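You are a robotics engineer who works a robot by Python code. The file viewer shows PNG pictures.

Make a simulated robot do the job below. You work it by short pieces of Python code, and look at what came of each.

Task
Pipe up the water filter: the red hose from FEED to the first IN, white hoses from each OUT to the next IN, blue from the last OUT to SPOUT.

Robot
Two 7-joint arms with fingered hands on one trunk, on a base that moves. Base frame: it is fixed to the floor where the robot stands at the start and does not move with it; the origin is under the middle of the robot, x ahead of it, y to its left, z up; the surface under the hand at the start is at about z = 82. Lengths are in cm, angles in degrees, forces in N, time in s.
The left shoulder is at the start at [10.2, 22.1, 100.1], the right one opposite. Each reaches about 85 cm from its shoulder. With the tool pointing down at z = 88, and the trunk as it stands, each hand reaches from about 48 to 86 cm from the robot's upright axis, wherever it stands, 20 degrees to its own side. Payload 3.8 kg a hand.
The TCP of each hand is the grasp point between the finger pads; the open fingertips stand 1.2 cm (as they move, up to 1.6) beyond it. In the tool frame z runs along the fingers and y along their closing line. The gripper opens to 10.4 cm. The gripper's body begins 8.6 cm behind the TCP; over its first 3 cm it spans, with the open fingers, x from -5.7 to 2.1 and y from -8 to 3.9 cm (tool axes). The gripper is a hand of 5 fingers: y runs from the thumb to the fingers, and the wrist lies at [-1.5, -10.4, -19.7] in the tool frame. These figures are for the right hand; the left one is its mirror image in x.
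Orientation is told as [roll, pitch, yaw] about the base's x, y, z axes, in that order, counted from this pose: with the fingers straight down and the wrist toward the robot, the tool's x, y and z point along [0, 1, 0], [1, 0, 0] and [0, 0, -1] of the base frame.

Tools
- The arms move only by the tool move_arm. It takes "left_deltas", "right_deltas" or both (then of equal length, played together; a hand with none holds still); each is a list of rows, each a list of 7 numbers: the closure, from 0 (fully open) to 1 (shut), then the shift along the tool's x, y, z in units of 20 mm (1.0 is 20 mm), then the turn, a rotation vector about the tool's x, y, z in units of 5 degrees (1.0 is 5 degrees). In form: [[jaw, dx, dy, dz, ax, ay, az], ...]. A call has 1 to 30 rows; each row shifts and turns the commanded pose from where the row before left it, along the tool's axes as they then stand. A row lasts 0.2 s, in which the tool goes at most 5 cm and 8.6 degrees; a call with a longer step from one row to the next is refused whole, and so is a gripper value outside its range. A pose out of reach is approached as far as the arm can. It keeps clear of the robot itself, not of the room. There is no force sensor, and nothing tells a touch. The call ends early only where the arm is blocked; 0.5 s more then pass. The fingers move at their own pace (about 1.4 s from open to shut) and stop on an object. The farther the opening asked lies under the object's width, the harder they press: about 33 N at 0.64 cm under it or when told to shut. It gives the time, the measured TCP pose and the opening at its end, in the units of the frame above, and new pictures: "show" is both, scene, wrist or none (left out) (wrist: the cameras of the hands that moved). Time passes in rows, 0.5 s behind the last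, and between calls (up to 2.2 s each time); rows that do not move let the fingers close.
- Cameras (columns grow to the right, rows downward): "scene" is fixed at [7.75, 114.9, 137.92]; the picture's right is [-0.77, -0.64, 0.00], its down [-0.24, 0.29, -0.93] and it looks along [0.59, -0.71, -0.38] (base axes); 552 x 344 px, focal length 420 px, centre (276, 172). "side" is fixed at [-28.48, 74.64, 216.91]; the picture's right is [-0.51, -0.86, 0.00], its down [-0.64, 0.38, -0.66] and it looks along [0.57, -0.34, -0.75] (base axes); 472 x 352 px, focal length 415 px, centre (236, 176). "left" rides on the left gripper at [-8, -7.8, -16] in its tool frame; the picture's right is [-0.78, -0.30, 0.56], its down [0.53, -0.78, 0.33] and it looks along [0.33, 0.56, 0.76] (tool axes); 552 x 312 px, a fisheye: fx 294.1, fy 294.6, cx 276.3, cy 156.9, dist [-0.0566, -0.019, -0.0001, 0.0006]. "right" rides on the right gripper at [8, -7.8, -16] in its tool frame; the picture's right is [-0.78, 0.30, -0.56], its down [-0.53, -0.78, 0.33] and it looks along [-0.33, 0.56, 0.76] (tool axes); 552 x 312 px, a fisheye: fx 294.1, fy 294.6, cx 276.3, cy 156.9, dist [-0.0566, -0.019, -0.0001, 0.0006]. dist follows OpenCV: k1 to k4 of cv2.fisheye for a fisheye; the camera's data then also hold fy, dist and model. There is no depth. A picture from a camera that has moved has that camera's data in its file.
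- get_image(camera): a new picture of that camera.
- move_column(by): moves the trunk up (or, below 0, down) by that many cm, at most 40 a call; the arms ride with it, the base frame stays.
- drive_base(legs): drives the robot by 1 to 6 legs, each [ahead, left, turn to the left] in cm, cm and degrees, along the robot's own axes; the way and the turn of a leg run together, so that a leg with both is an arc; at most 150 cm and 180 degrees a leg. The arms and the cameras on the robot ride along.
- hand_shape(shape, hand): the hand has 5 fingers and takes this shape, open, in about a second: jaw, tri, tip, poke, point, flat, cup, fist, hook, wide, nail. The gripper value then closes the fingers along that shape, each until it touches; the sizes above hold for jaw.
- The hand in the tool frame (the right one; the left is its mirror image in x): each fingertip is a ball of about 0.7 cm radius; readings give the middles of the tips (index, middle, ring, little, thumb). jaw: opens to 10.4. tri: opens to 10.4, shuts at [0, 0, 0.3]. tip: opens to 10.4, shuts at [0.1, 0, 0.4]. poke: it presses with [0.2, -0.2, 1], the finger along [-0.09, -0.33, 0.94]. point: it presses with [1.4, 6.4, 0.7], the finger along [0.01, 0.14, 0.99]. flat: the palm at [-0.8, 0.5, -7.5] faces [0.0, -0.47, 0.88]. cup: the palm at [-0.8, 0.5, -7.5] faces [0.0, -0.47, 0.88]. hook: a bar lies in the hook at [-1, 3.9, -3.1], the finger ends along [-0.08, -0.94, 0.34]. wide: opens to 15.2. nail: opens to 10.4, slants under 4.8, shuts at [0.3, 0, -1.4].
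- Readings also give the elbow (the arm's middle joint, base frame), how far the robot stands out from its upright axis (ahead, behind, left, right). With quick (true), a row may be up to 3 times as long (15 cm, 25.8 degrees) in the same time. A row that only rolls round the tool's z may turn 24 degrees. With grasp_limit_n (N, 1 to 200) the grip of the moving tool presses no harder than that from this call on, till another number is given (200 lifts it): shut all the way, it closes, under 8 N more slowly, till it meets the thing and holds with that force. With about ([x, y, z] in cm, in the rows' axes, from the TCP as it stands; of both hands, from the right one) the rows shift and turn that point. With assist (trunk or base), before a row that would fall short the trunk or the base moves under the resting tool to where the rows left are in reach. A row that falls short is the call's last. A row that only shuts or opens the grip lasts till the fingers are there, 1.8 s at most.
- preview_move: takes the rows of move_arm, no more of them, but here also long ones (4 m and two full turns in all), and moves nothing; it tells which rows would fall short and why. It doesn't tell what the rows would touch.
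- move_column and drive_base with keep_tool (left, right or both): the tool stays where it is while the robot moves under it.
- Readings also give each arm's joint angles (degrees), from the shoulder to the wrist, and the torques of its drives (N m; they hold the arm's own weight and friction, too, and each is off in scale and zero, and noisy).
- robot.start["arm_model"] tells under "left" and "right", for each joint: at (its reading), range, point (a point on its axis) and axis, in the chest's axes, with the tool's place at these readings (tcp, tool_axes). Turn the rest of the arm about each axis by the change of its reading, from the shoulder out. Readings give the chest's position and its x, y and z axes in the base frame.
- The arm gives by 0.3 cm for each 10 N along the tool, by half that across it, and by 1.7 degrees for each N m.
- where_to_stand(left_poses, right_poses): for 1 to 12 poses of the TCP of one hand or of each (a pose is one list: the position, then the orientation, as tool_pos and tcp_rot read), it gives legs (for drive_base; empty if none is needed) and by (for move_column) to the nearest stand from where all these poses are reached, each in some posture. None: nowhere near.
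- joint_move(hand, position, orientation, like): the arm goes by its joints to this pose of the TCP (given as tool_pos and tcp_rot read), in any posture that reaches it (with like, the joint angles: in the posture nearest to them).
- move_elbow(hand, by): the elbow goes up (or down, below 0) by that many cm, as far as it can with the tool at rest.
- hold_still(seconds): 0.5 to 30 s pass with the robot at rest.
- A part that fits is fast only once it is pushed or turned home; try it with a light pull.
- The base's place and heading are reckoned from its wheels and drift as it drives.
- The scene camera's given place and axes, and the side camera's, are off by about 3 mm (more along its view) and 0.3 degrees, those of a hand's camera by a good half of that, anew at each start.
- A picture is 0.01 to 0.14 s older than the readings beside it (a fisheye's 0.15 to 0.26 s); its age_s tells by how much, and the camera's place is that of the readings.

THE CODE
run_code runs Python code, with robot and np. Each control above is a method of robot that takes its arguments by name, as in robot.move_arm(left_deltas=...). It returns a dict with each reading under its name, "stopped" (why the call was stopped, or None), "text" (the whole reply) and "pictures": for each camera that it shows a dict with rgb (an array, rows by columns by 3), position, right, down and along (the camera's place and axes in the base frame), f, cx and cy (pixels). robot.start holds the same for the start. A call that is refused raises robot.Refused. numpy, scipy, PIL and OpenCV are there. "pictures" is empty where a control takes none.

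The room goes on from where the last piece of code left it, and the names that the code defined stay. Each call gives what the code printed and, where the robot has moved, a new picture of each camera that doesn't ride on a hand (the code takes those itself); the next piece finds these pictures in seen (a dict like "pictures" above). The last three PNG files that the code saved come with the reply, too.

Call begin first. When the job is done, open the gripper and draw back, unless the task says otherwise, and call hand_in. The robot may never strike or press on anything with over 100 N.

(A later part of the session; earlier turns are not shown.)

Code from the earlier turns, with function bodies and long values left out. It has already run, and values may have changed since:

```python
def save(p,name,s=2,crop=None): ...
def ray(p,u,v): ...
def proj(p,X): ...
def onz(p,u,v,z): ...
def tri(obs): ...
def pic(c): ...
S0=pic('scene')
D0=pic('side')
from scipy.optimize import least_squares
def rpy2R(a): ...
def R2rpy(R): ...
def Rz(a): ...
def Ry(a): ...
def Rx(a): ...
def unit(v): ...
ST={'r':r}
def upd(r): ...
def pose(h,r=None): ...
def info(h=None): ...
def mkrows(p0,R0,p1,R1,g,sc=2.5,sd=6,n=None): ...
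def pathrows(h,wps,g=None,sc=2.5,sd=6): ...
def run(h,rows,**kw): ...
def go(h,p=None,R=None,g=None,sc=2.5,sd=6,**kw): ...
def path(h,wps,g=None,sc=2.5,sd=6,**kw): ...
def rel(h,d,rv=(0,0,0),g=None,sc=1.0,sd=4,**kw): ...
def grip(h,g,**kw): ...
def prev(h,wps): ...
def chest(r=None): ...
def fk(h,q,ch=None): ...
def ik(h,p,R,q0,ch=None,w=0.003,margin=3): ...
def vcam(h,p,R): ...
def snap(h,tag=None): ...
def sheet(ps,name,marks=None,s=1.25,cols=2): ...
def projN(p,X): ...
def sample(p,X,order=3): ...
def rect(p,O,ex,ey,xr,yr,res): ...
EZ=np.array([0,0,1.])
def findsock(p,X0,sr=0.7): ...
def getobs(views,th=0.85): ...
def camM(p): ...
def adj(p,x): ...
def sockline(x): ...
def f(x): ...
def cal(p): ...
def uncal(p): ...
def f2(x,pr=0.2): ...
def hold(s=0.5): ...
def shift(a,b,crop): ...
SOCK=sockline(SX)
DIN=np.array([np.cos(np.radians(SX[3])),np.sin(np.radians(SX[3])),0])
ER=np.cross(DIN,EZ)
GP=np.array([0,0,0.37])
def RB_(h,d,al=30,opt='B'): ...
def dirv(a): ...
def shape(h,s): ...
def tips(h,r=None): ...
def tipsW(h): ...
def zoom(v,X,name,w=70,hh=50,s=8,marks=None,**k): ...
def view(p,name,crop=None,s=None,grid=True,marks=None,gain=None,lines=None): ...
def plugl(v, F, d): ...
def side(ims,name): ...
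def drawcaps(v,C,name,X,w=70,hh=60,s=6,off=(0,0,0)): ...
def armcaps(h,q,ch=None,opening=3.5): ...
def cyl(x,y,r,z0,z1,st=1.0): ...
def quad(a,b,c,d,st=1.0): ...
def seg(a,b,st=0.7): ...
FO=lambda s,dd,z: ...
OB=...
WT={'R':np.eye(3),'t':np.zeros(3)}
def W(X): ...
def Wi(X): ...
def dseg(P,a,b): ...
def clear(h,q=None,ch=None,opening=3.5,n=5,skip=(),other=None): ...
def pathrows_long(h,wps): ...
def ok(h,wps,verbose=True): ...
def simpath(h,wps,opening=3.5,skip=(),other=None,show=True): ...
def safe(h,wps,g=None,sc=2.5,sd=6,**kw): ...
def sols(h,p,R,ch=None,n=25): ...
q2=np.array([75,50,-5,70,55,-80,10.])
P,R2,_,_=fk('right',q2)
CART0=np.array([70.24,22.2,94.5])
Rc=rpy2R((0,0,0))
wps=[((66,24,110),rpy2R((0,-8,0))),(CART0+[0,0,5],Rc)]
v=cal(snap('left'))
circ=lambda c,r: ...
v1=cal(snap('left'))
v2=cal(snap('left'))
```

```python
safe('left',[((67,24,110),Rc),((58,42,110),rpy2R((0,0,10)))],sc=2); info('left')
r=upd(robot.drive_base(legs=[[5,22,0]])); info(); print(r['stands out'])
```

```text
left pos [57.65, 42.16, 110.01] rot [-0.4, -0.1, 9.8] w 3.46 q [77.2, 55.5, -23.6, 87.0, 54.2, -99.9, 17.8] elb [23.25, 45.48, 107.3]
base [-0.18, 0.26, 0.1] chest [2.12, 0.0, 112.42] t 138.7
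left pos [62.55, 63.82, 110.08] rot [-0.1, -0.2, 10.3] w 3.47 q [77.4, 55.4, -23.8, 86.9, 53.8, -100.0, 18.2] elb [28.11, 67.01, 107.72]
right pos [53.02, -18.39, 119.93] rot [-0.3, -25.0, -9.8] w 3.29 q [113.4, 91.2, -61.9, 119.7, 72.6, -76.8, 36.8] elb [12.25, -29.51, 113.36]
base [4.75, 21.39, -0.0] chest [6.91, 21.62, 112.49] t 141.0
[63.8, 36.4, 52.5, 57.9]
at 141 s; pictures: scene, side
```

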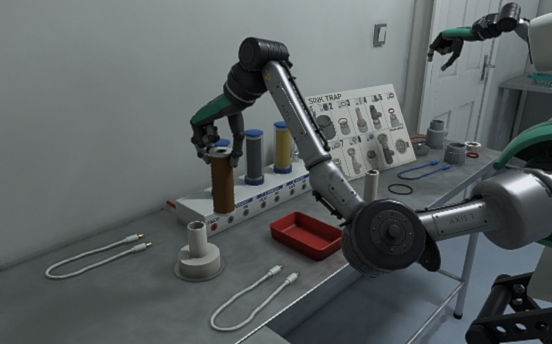

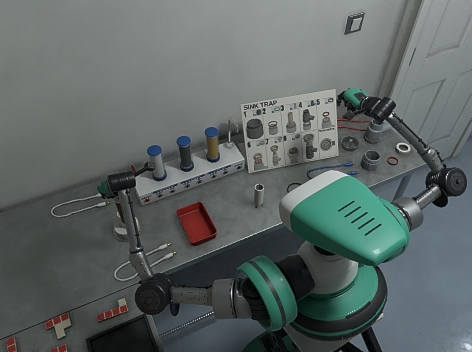

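```python
SOCK0=SOCK.copy(); DIN0=DIN.copy()
def setW(dx,dy,dz,yaw):
    global SOCK,DIN,ER
    c=SOCK0.mean(0); WT['R']=Rz(yaw); WT['t']=c+[dx,dy,dz]-WT['R']@c; WT['x']=np.array([dx,dy,dz,yaw],float)
    SOCK=W(SOCK0); DIN=WT['R']@DIN0; ER=np.cross(DIN,EZ)
setW(0,0,0,0)
def register(views,sr=1.5,th=0.88,use=range(8),apply=True,zs=0.1):
    O=[]
    for v in views:
        for si in use:
            u=proj(v,SOCK[si])
            if not(10<u[0]<542 and 10<u[1]<302): continue
            uv,sc,X=findsock(v,SOCK[si],sr)
            if sc>th: O.append((v,si,uv))
    c=SOCK0.mean(0)
    def f(x):
        S=(SOCK0-c)@Rz(x[3]).T+c+x[:3]
        return np.r_[np.concatenate([(proj(v,S[si])-uv)/0.4 for v,si,uv in O]),x[2]/zs,(x[[0,1,3]]-WT['x'][[0,1,3]])/2]
    s=least_squares(f,WT['x'],loss='soft_l1')
    print('sockets',[si for _,si,_ in O],'x',s.x,'rms',round(float(np.std(s.fun[:-4])*0.4),2))
    if apply: setW(*s.x)
    return s.x
hold(); v=cal(snap('left')); register([v]); view(v,'a.png',None,2.5,marks=SOCK)
PARK=W(np.array([63,86,0.]))
wps=[(PARK+[0,0,104],rpy2R((0,0,30)))]
simpath('left',wps+[(PARK+[0,0,93],rpy2R((0,0,30)))],skip=('cart',))
safe('left',wps,sc=2); hold(); info('left'); v=cal(snap('left')); view(v,'b.png',None,2.5,marks=[PARK+[0,0,81.9]])
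```

```text
sockets [0, 1, 2, 3, 4, 5] x [-0.32 -0.11 -0.01 -0.02] rms 0.06
[ 62.7   85.89 103.99] q [ 81.  59. -25.  53.  44. -83.   6.] err 0.0 [(16.0, 'idx2', 'fit'), (17.5, 'th2', 'fit'), (18.5, 'elbow', 'table'), (22.8, 'upper', 'table')]
[62.7  85.89 92.99] q [ 60.  63. -21.  59.  51. -70.  11.] err 0.0 [(13.2, 'idx1', 'table'), (13.7, 'curl', 'table'), (13.9, 'th1', 'table'), (16.9, 'elbow', 'table')]
left pos [62.67, 85.82, 104.11] rot [0.1, 0.2, 29.8] w 3.52 q [81.1, 58.5, -23.2, 52.8, 43.1, -83.5, 5.0] elb [26.96, 67.88, 109.02]
base [4.74, 21.37, -0.0] chest [6.92, 21.67, 112.49] t 145.0
at 145 s; pictures: scene, side, a.png, b.png
```

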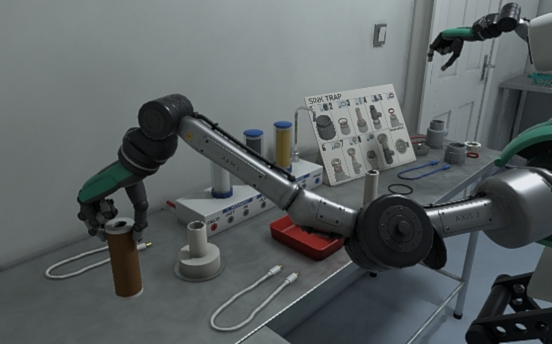

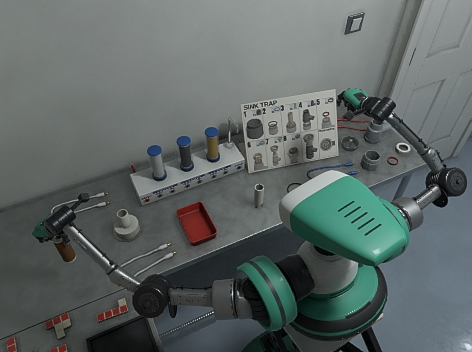

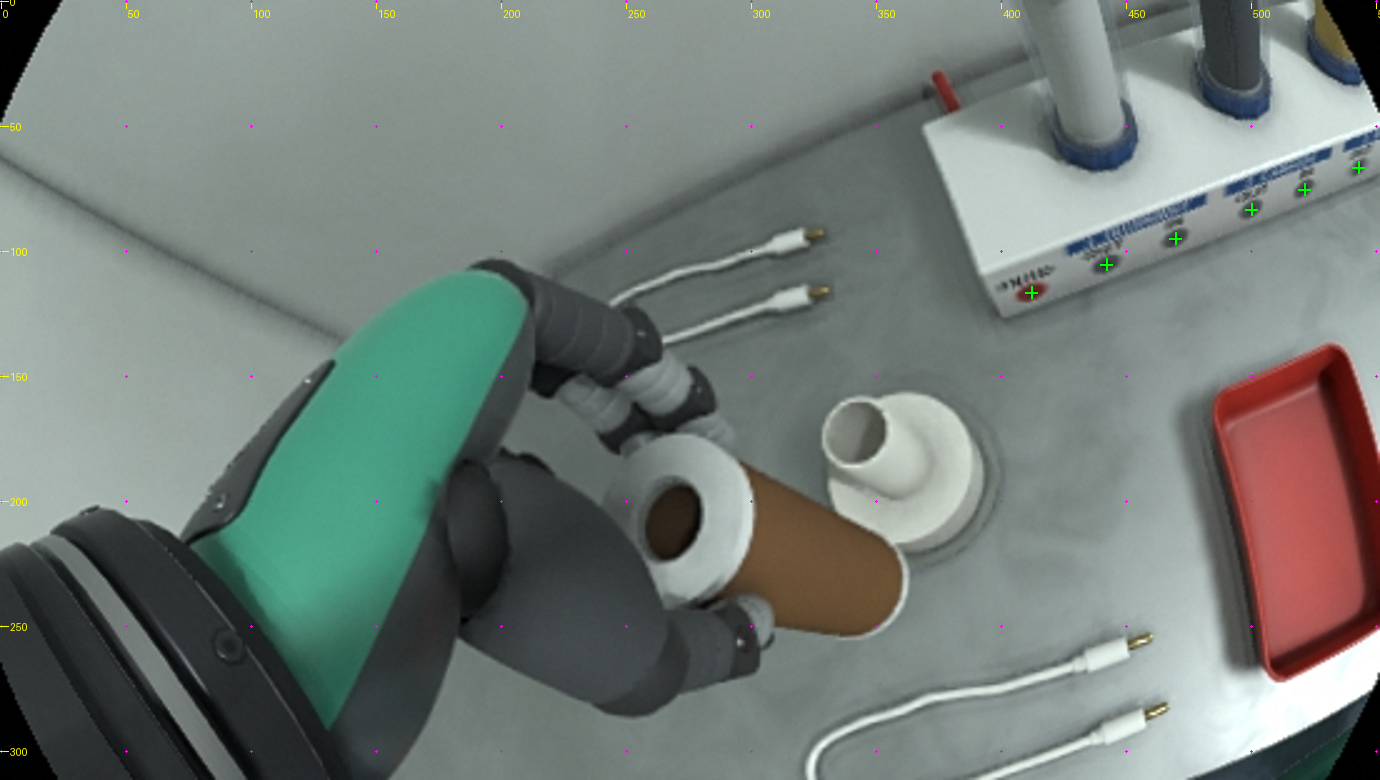

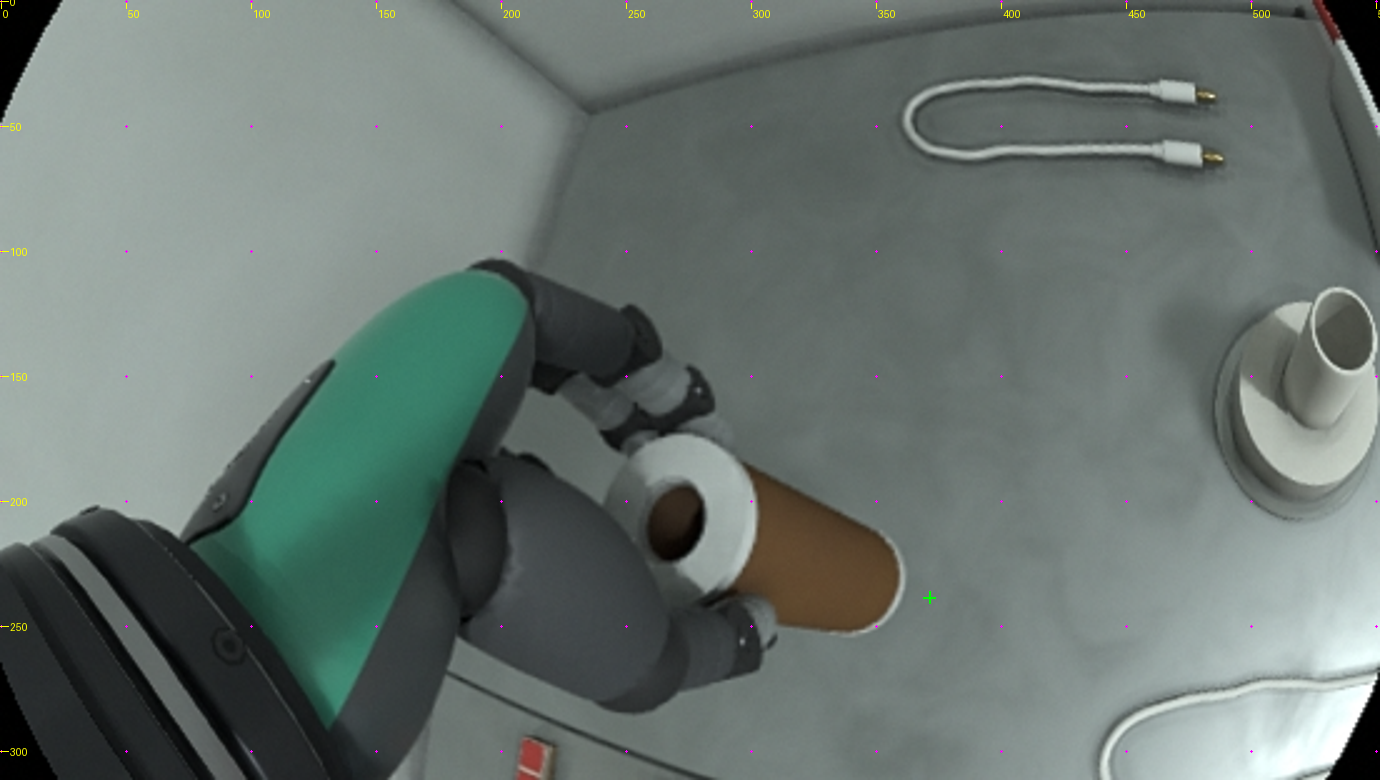

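```python
print('w1',[Wi(onz(v,*u,82.6)) for u in [(477.5,37.5),(463,36),(480,61.5),(465,60),(363,47)]],'room corner',Wi(onz(v,236,45,81.9)))
Rp=rpy2R((0,0,30))
go('left',PARK+[0,0,94.5],Rp,sc=1.5); info('left')
rel('left',[0,0,92.85-pose('left')[0][2]],sc=0.35); hold(); info('left'); v1=cal(snap('left'))
grip('left',0.6); grip('left',0.55); grip('left',0.35); hold(); v2=cal(snap('left')); PPARK=pose('left')
rel('left',[0,0,8],sc=1.2); hold(); v3=cal(snap('left'))
side([zoom(k,(300,210),None,80,70,3) for k in (v1,v2,v3)],'a.png')
```

```text
w1 [array([92.71, 66.45, 82.61]), array([93.31, 69.11, 82.61]), array([87.79, 67.55, 82.61]), array([88.34, 70.13, 82.61]), array([94.31, 87.45, 82.61])] room corner [106.91 120.28  81.91]
left pos [62.79, 86.01, 94.35] rot [0.0, 0.2, 30.3] w 3.57 q [62.9, 62.3, -21.3, 58.7, 49.6, -72.6, 10.7] elb [24.18, 69.29, 105.1]
base [4.74, 21.37, -0.0] chest [6.95, 21.63, 112.38] t 147.0
left pos [62.8, 85.9, 92.96] rot [0.0, 0.1, 30.3] w 3.57 q [60.9, 62.2, -21.0, 58.7, 49.9, -70.9, 11.0] elb [23.91, 69.13, 104.42]
base [4.74, 21.37, 0.1] chest [6.91, 21.61, 112.38] t 148.6
at 154 s; pictures: scene, side, a.png
```

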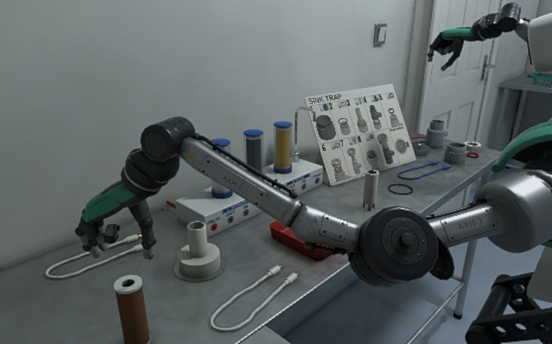

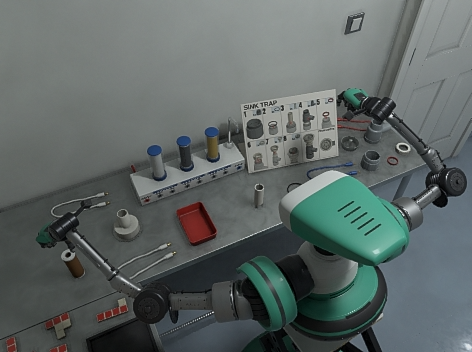

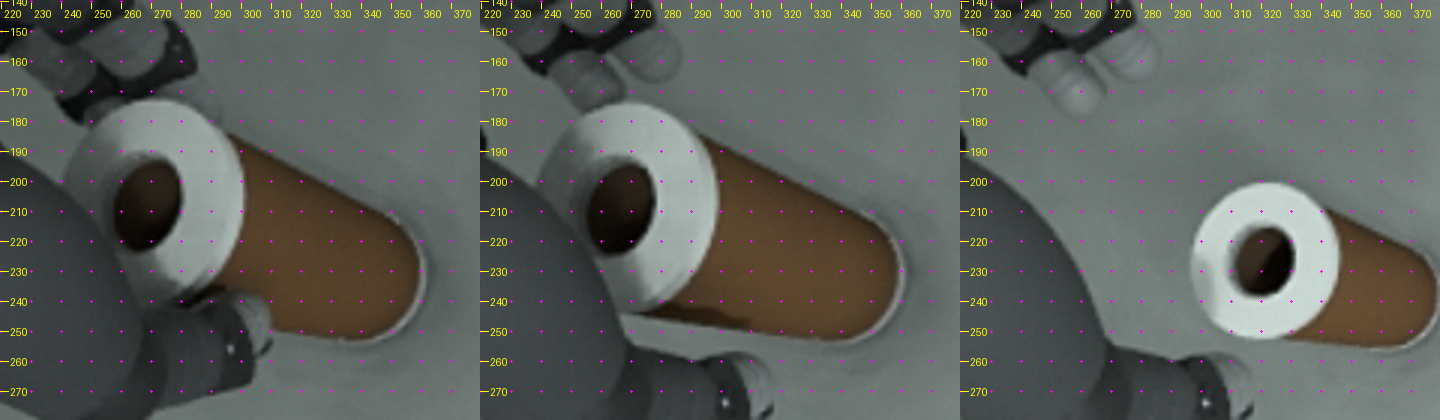

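```python
PARK0=Wi(onz(v3,320,226,94.5)); print(PARK0); OB['cart']=cyl(*PARK0[:2],2.2,82,94.6)
safe('left',[((58,75,114),rpy2R((0,-10,20))),((50,52,120),rpy2R((0,-25,0)))]); info()
c,C=chest(); b=np.array(ST['r']['robot x, y, heading'])
def chest_at(x,y,hd=0,dz=0):
    c,C=chest(); b=ST['r']['robot x, y, heading']; Q=Rz(hd-b[2])
    return np.array([x,y,dz])+Q@(c-[b[0],b[1],0]),Q@C
dR=unit([0.6,0.8,0]); 
for nm,pc in (('far',np.array([80.3,-47.5,82.6])),('near',np.array([76.3,-44.3,82.6]))):
  for al in (20,25,30):
    for bp in ((5,-22,-4),):
        ch=chest_at(*bp); R=RB_('right',dR,al); q,e=ik('right',pc-R@GP,R,np.array([80,45,-40,50,50,-70,20.]),ch)
        print(nm,al,bp,q.round(),round(e,2),clear('right',q,ch,n=6))
view(pic('side'),'a.png',(150,180,472,352),4,gain=1)
```

```text
[62.77 86.26 94.51]
left pos [49.72, 52.06, 119.97] rot [-0.1, -25.2, -0.1] w 6.61 q [61.4, 76.8, -1.8, 130.2, 72.0, -88.8, 39.4] elb [17.63, 72.24, 110.09]
right pos [52.96, -18.29, 119.84] rot [-0.3, -25.0, -9.8] w 3.29 q [113.1, 91.5, -62.2, 119.8, 72.4, -76.4, 36.9] elb [12.32, -29.75, 113.79]
base [4.74, 21.37, -0.0] chest [6.7, 21.64, 112.7] t 158.2
far 20 (5, -22, -4) [ 71.  19. -46.  49.  28. -58.  63.] 0.0 [(2.6, 'curl', 'table'), (3.1, 'idx1', 'table'), (3.6, 'th1', 'table'), (3.8, 'fore', 'pipe'), (3.9, 'cam', 'card'), (4.2, 'curl2', 'table')]
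far 25 (5, -22, -4) [ 68.  21. -43.  53.  29. -55.  63.] 0.0 [(2.1, 'curl', 'table'), (2.9, 'fore', 'pipe'), (3.0, 'idx1', 'table'), (3.1, 'base', 'pipe'), (3.4, 'th1', 'table'), (4.0, 'curl2', 'table')]
far 30 (5, -22, -4) [ 65.  23. -40.  56.  30. -52.  64.] 0.0 [(1.5, 'curl', 'table'), (1.7, 'base', 'pipe'), (1.9, 'fore', 'pipe'), (2.7, 'wrist', 'pipe'), (2.9, 'idx1', 'table'), (3.2, 'th1', 'table')]
near 20 (5, -22, -4) [ 64.  24. -46.  68.  24. -66.  70.] 0.0 [(0.3, 'cam', 'card'), (2.1, 'strut', 'card'), (2.6, 'curl', 'table'), (3.1, 'idx1', 'table'), (3.6, 'base', 'pipe'), (3.6, 'palm2', 'pipe')]
near 25 (5, -22, -4) [ 60.  25. -42.  71.  24. -63.  71.] 0.0 [(1.9, 'cam', 'card'), (2.1, 'curl', 'table'), (2.3, 'base', 'pipe'), (2.6, 'palm2', 'pipe'), (3.0, 'idx1', 'table'), (3.4, 'th1', 'strainer')]
near 30 (5, -22, -4) [ 57.  26. -39.  73.  25. -59.  72.] 0.0 [(0.9, 'base', 'pipe'), (1.5, 'curl', 'table'), (1.7, 'palm2', 'pipe'), (2.6, 'fore', 'pipe'), (2.9, 'idx1', 'table'), (3.1, 'wrist', 'pipe')]
at 158 s; pictures: scene, side, a.png
```

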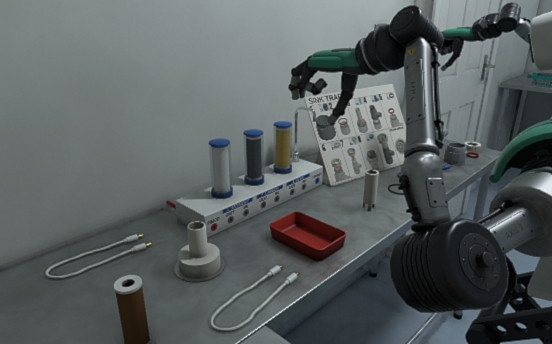

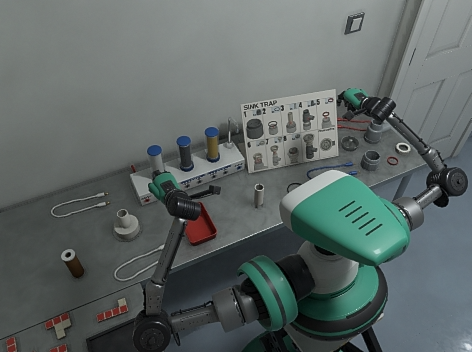

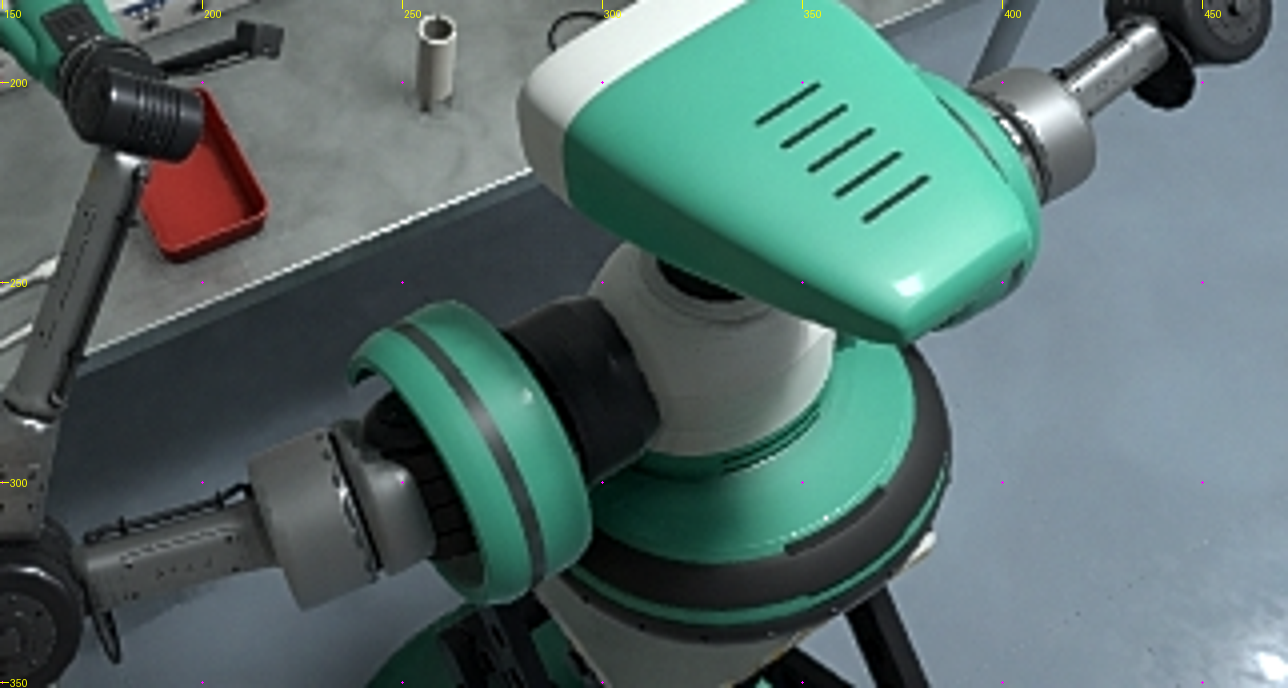

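```python
def plane(p,a,b):
    o,d1=ray(p,*a); _,d2=ray(p,*b); return o,unit(np.cross(d1,d2))
o,n=plane(S0,(413,343),(460,284))
for u in [(163,334),(293,274)]:
    oo,dd=ray(D0,*u); print(oo+dd*((o-oo)@n)/(dd@n))
print('leg',onz(S0,458,316,0),onz(S0,373,275,0))
r=upd(robot.drive_base(legs=[[0,-39,0]])); info(); print(r['stands out'])
```

```text
[ 16.95  70.   107.79]
[30.51 12.77 64.39]
leg [ 42.8  -61.76   0.  ] [ 88.95 -65.1    0.  ]
left pos [49.71, 13.4, 119.9] rot [-0.1, -25.0, 0.1] w 6.61 q [61.6, 76.8, -2.0, 130.1, 72.0, -88.8, 39.4] elb [17.3, 33.56, 110.2]
right pos [53.21, -56.91, 119.93] rot [-0.2, -25.0, -9.6] w 3.29 q [113.1, 91.4, -62.2, 119.8, 72.4, -76.4, 36.9] elb [12.26, -68.36, 113.63]
base [4.76, -17.08, 0.3] chest [6.81, -17.11, 112.65] t 161.3
[51.8, 36.4, 57.9, 57.9]
at 161 s; pictures: scene, side
```

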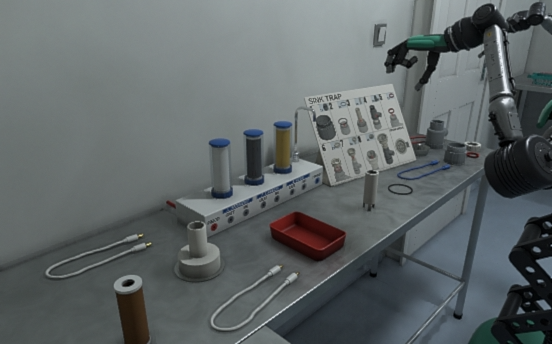

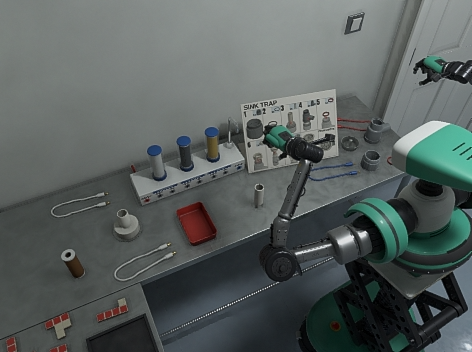

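```python
hold(); v=cal(snap('left')); register([v]); view(v,'a.png',None,2.5,marks=SOCK)
pc=W([80.3,-47.5,82.6]); dR=WT['R']@unit([0.6,0.8,0]); R=RB_('right',dR,20)
wps=[(W([70,-53,112]),RB_('right',dR,12)),(pc+[0,-1.5,14],R)]
simpath('right',wps+[(pc-R@GP,R)])
safe('right',wps); hold(); info('right'); print(clear('right')); v=cal(snap('right')); view(v,'b.png',None,2.5,lines=plugl(v,pc+1.3*dR,dR),marks=[W([61.57,-52.52,93.67]),W([75.25,-36.11,108.59])])
```

```text
sockets [3, 4, 5, 6, 7] x [-0.36  0.56  0.02  0.1 ] rms 0.13
[ 69.79 -52.45 112.02] q [109.  53. -71.  77.  63. -88.  60.] err 0.0 [(16.3, 'th2', 'card'), (17.4, 'th2', 'pipe'), (17.5, 'th1', 'card'), (19.5, 'idx2', 'pipe')]
[ 80.08 -48.44  96.62] q [ 94.  40. -74.  59.  58. -63.  65.] err 0.0 [(6.4, 'cam', 'card'), (8.0, 'strut', 'card'), (8.7, 'idx1', 'wall'), (11.2, 'th1', 'card')]
[ 80.   -47.04  82.97] q [ 83.  37. -78.  56.  52. -49.  72.] err 0.0 [(2.5, 'curl', 'table'), (3.1, 'idx1', 'table'), (3.2, 'cam', 'card'), (3.6, 'th1', 'table')]
right pos [80.1, -48.59, 96.57] rot [19.8, -0.1, -36.7] w 3.29 q [93.1, 40.5, -72.2, 59.3, 56.9, -63.1, 64.5] elb [34.91, -55.96, 110.17]
base [4.76, -17.05, 0.3] chest [6.68, -16.99, 112.66] t 166.7
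[(6.5, 'cam', 'card'), (8.0, 'strut', 'card'), (8.9, 'idx1', 'wall'), (9.2, 'idx2', 'wall'), (10.4, 'palm1', 'wall')]
at 167 s; pictures: scene, side, a.png, b.png
```

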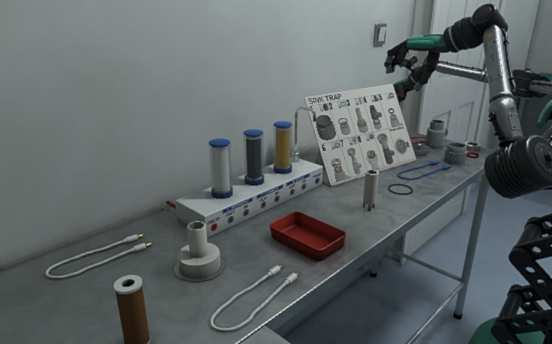

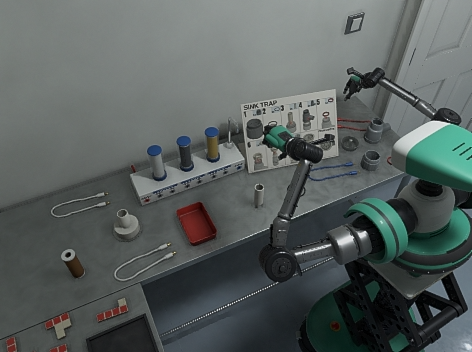

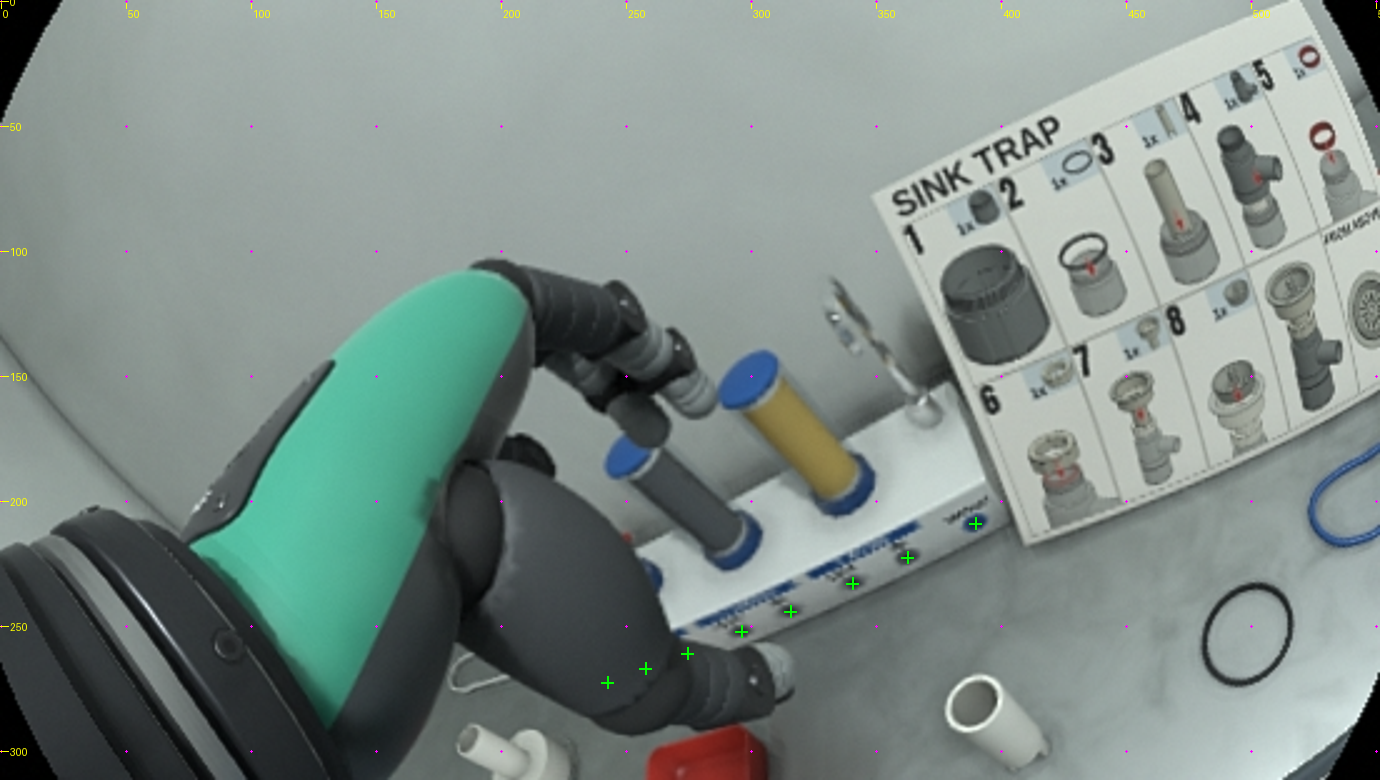

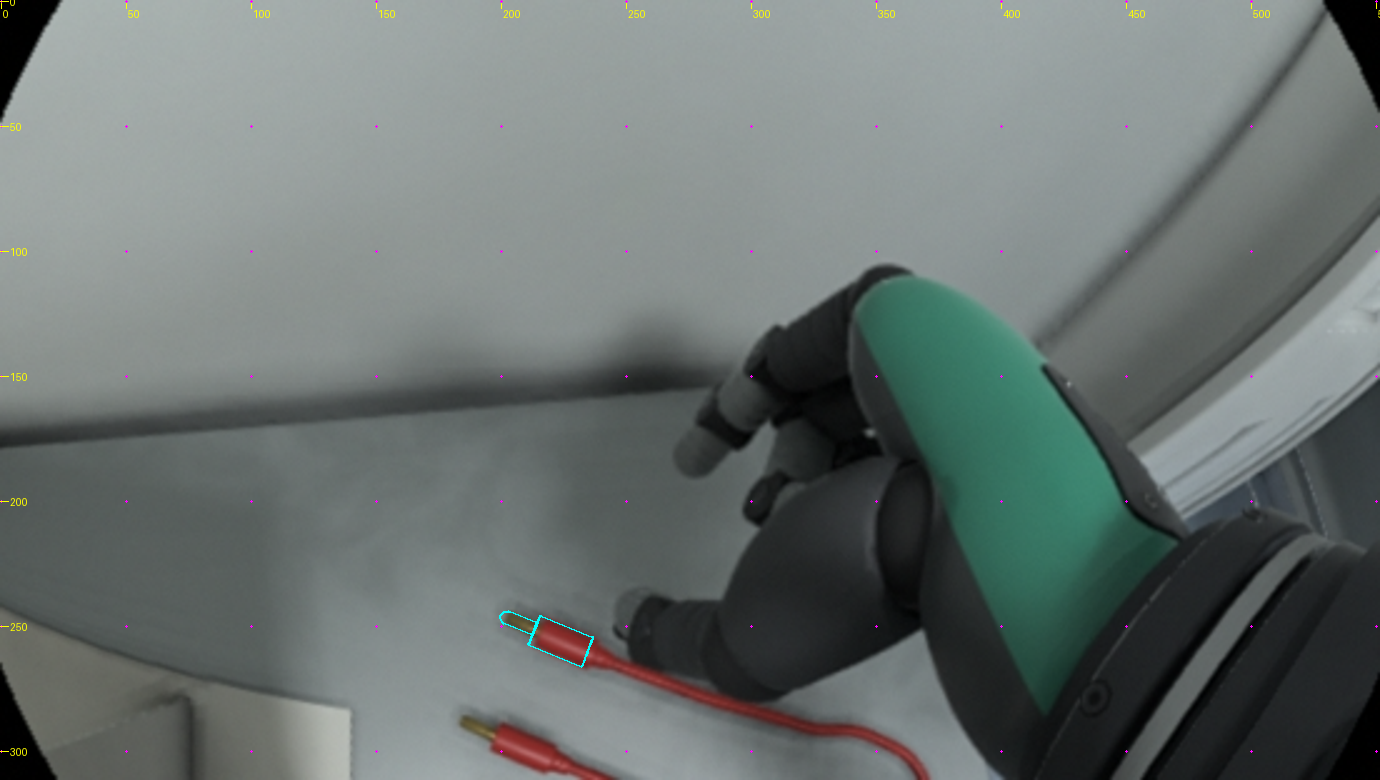

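```python
R=RB_('right',dR,22)
safe('right',[(pc+[0,-1.2,7],R),(pc-R@GP+[0,0,3],R)],sc=1.5); hold(); info('right'); print(clear('right'))
v=cal(snap('right')); zoom(v,pc,'a.png',60,45,9,lines=plugl(v,pc+1.3*dR,dR),marks=tipsW('right')[[0,4]]); zoom(pic('side'),Wi(pc)+[-8,0,12],'b.png',60,50,7,gain=1)
```

```text
right pos [79.84, -47.08, 85.93] rot [21.9, -0.2, -36.8] w 3.29 q [83.4, 40.0, -74.9, 59.9, 52.2, -51.5, 72.2] elb [34.39, -55.68, 105.96]
base [4.76, -17.05, 0.3] chest [6.85, -17.0, 112.72] t 169.2
[(3.4, 'cam', 'card'), (5.3, 'strut', 'card'), (5.5, 'base', 'pipe'), (5.5, 'curl', 'table'), (6.2, 'idx1', 'table')]
at 169 s; pictures: scene, side, a.png, b.png
```

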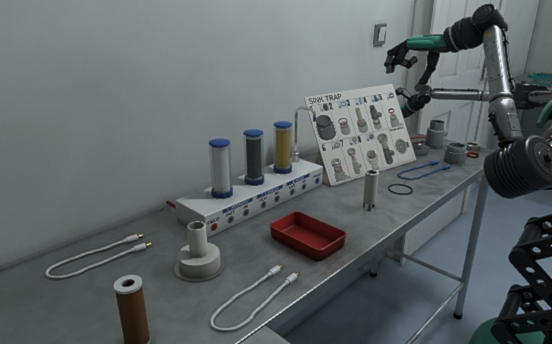

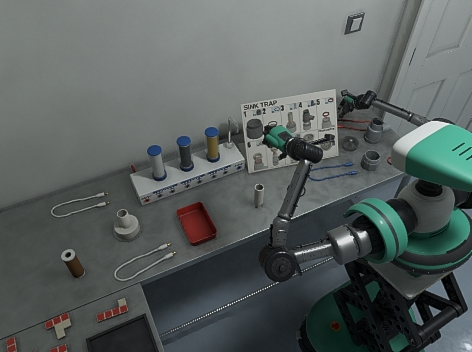

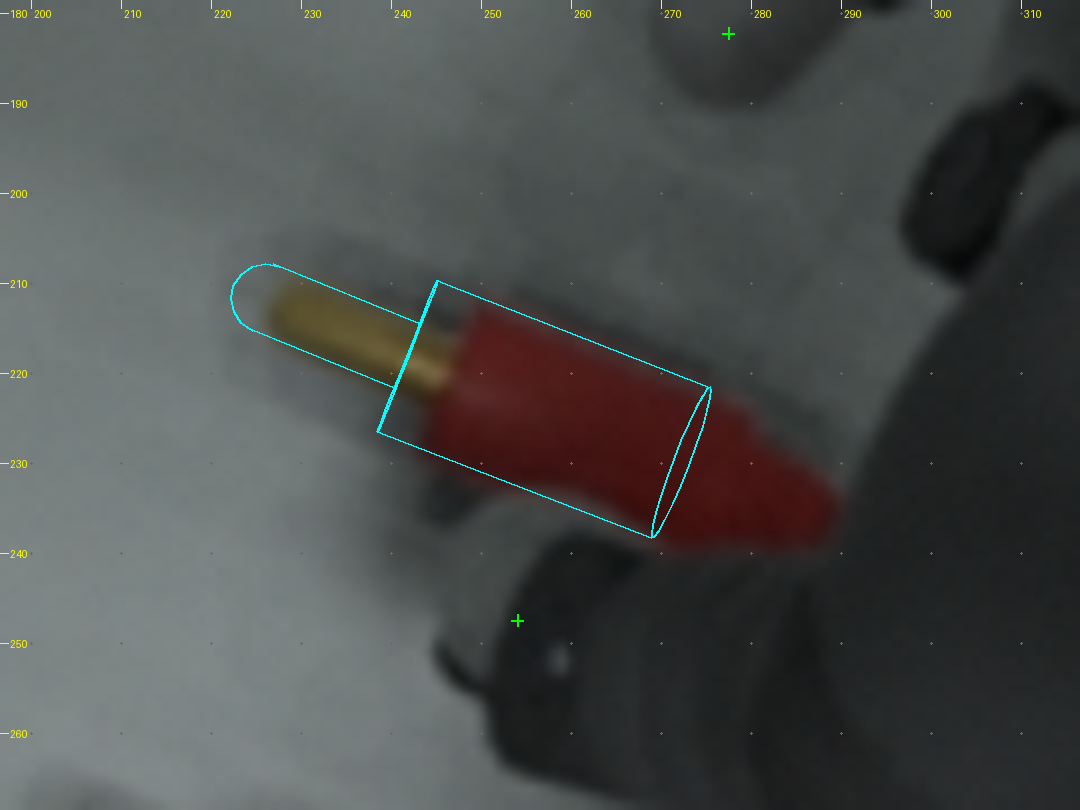

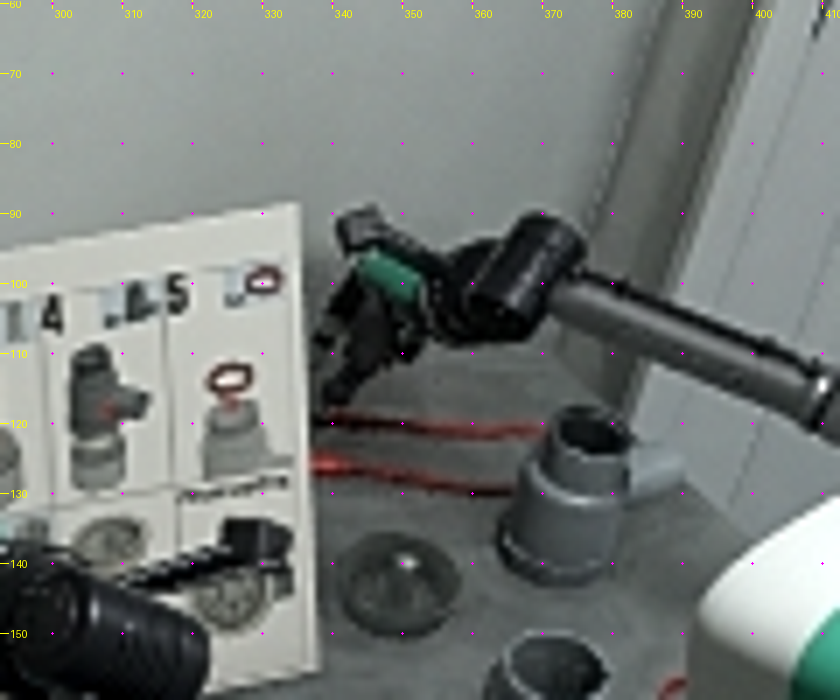

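```python
def plug_from(v,uF,uT,z=82.6):
    F=onz(v,*uF,z); T=onz(v,*uT,z); return F,unit(T-F)
def pick(h,F,d,al,back=1.3,zc=82.6,force=15,name='a.png'):
    R=RB_(h,d,al); pc=F-back*d; pc[2]=zc; tgt=pc-R@GP
    go(h,tgt+[0,0,0.9],R,sc=1.0); hold()
    rel(h,tgt-pose(h)[0],sc=0.3); hold(); v1=cal(snap(h)); print('tgt',tgt,'at',pose(h)[0],'tips',tipsW(h)[[0,4]].ravel())
    grip(h,0.76); grip(h,1.0,grasp_limit_n=force); hold(); v2=cal(snap(h)); print('w',ST['r'][h+'_width'],tips(h)[[0,4]].ravel())
    rel(h,[0,0,1.6],sc=0.4); hold(); v3=cal(snap(h)); print('w',ST['r'][h+'_width'],tips(h)[[0,4]].ravel())
    c=(292,212) if h=='left' else (260,212)
    side([zoom(v1,c,None,45,35,5,lines=plugl(v1,F,d),gain=1),zoom(v2,c,None,45,35,5,lines=plugl(v2,F,d),gain=1),zoom(v3,c,None,45,35,5,gain=1)],name)
    return v1,v2,v3
F,d=plug_from(v,(246.3,220.3),(230,213.9)); print(F,d)
vv=pick('right',F,dR,22); print(clear('right'))
```

```text
[ 80.61 -46.19  82.6 ] [0.59 0.81 0.  ]
tgt [ 79.75 -47.34  82.94] at [ 79.86 -47.37  83.13] tips [ 81.97 -48.78  82.75  77.93 -45.66  82.99]
w 1.76 [ 0.24  1.09  0.31  0.15 -1.16  0.15]
w 1.57 [ 0.07  1.18  0.35  0.06 -1.29  0.16]
[(4.1, 'cam', 'card'), (4.2, 'curl', 'table'), (4.5, 'base', 'pipe'), (4.9, 'idx1', 'table'), (5.4, 'th1', 'table')]
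at 177 s; pictures: scene, side, a.png
```

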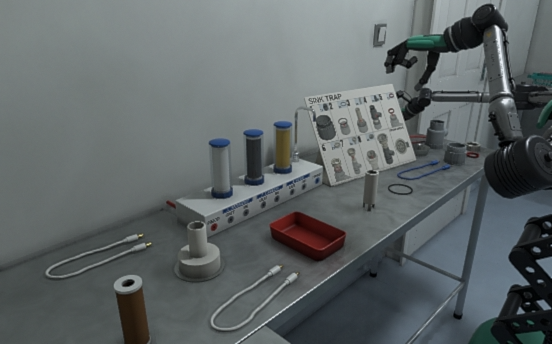

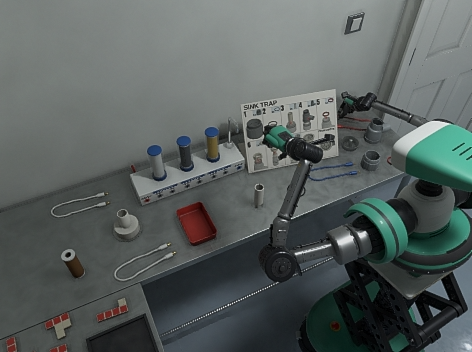

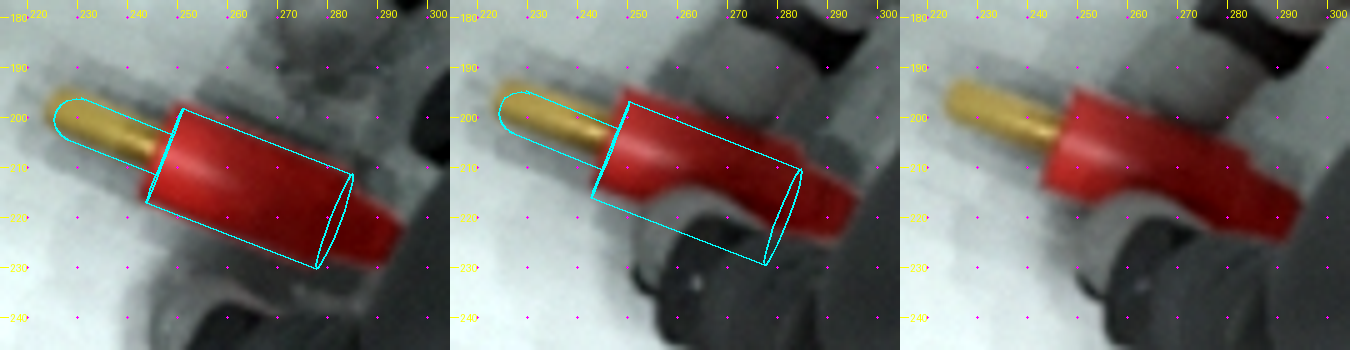

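```python
p,R=pose('right')
wps=[(p+[0,-1.5,7],R),(np.array([78.5,-52,104]),R)]
simpath('right',wps); safe('right',wps,sc=1.2); hold(1); info('right')
v=cal(snap('right')); view(v,'a.png',None,2.5); view(pic('side'),'b.png',(300,40,440,180),6,gain=1)
```

```text
[ 79.8  -48.82  91.55] q [ 88.  42. -74.  61.  57. -56.  67.] err 0.0 [(4.3, 'cam', 'card'), (6.1, 'strut', 'card'), (6.4, 'base', 'pipe'), (8.6, 'palm2', 'pipe')]
[ 78.5 -52.  104. ] q [ 99.  45. -70.  60.  62. -68.  59.] err 0.0 [(7.0, 'cam', 'card'), (8.4, 'strut', 'card'), (9.2, 'idx1', 'wall'), (9.9, 'idx2', 'wall')]
right pos [78.41, -51.92, 104.03] rot [22.1, 0.3, -36.7] w 1.57 q [99.7, 45.2, -70.3, 60.7, 62.8, -68.3, 59.2] elb [33.47, -57.59, 113.09]
base [4.76, -17.05, 0.3] chest [6.86, -16.95, 112.46] t 181.5
at 182 s; pictures: scene, side, a.png, b.png
```

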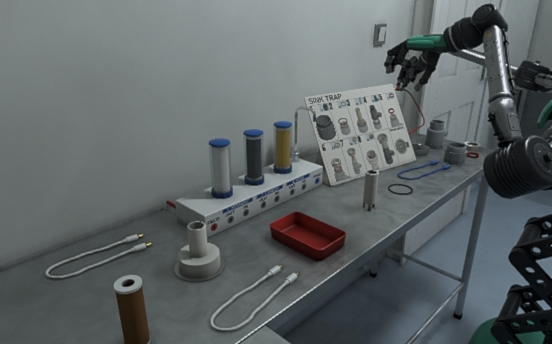

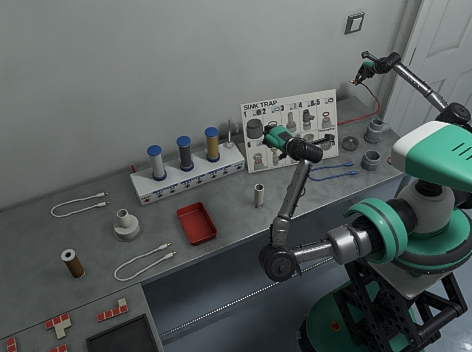

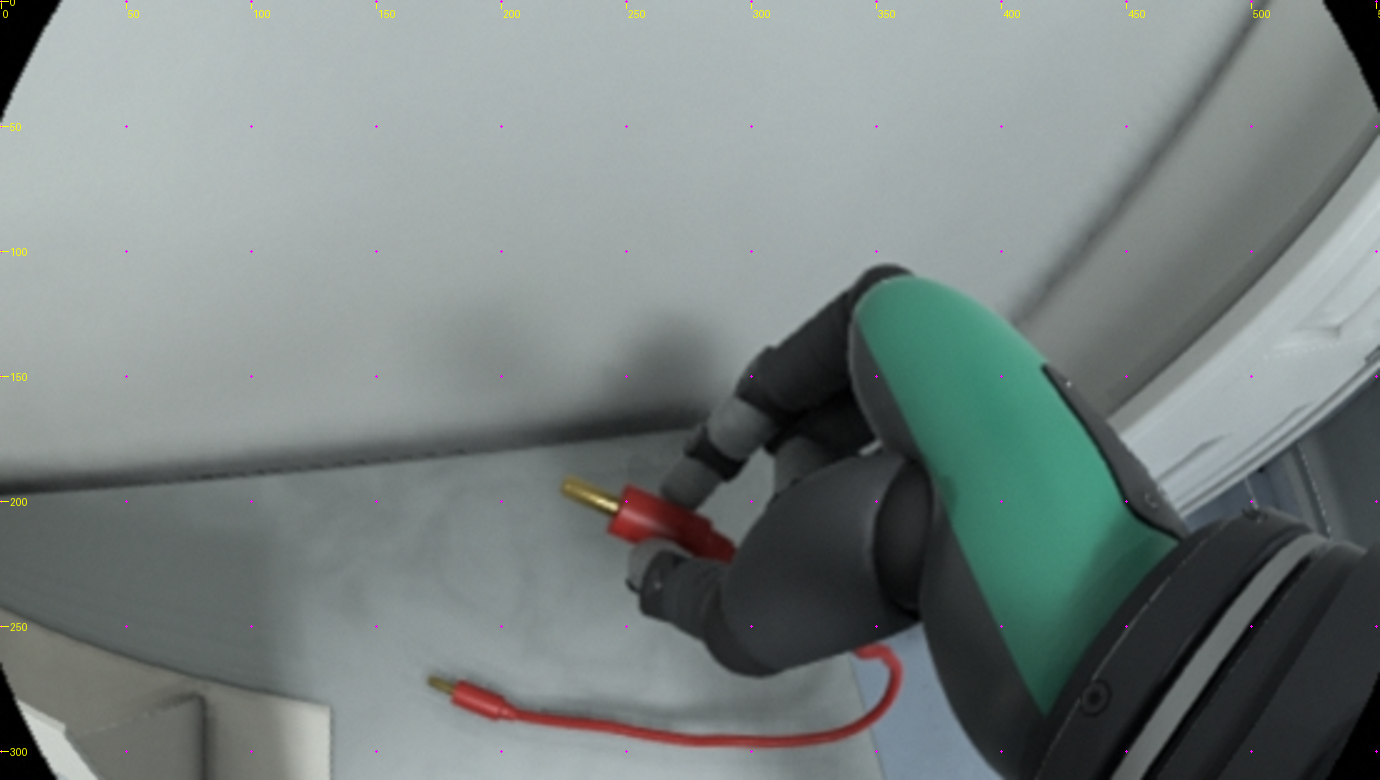

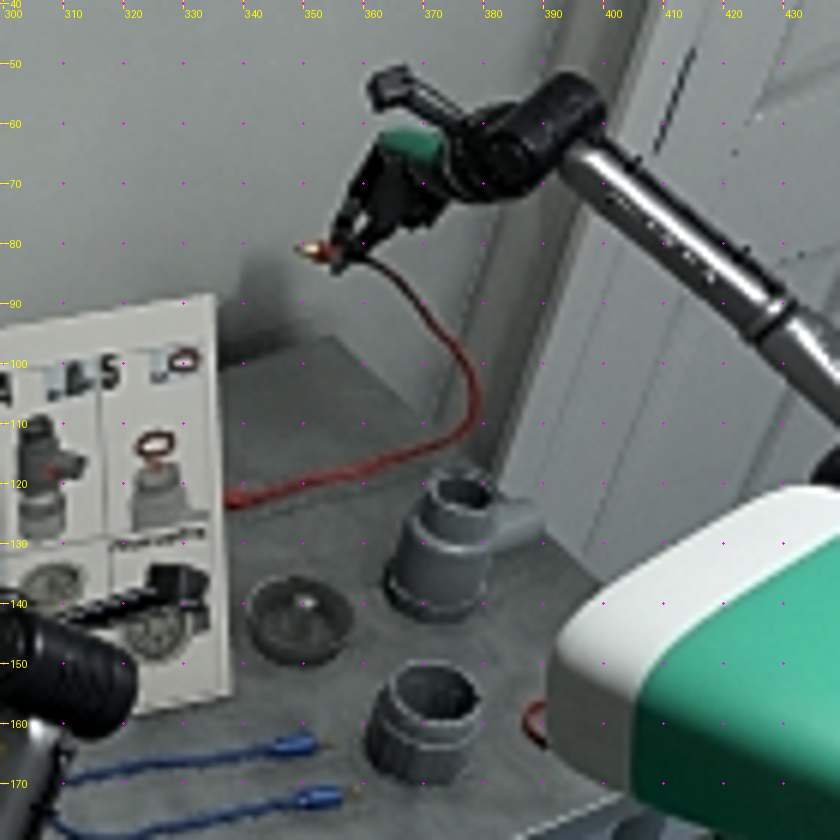

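```python
wps=[(np.array([76,-53,116]),R)]
simpath('right',wps); safe('right',wps,sc=1.2); hold(0.5); i1=view(pic('side'),None,(300,0,440,180),5,gain=1)
r=upd(robot.move_column(by=18)); hold(1.5); info(); print(r['trunk travel left (down, up)'])
i2=view(pic('side'),None,(300,0,440,180),5,gain=1); side([i1,i2],'b.png')
v=cal(snap('right')); view(v,'a.png',None,2.5)
```

```text
[ 76. -53. 116.] q [112.  42. -68.  54.  65. -80.  53.] err 0.0 [(10.7, 'idx1', 'wall'), (11.1, 'idx2', 'wall'), (12.3, 'palm1', 'wall')]
left pos [49.73, 13.6, 137.98] rot [-0.2, -25.1, 0.1] w 6.61 q [58.1, 68.0, -10.8, 124.5, 63.1, -89.7, 35.7] elb [17.43, 32.08, 127.18]
right pos [76.04, -53.06, 133.95] rot [22.3, 0.0, -37.1] w 1.57 q [98.2, 23.6, -34.9, 29.5, 34.8, -78.9, 38.2] elb [33.43, -48.87, 136.94]
base [4.76, -17.05, 0.3] chest [2.36, -17.07, 131.04] t 189.9
[-38.0, 7.6]
at 191 s; pictures: scene, side, b.png, a.png
```

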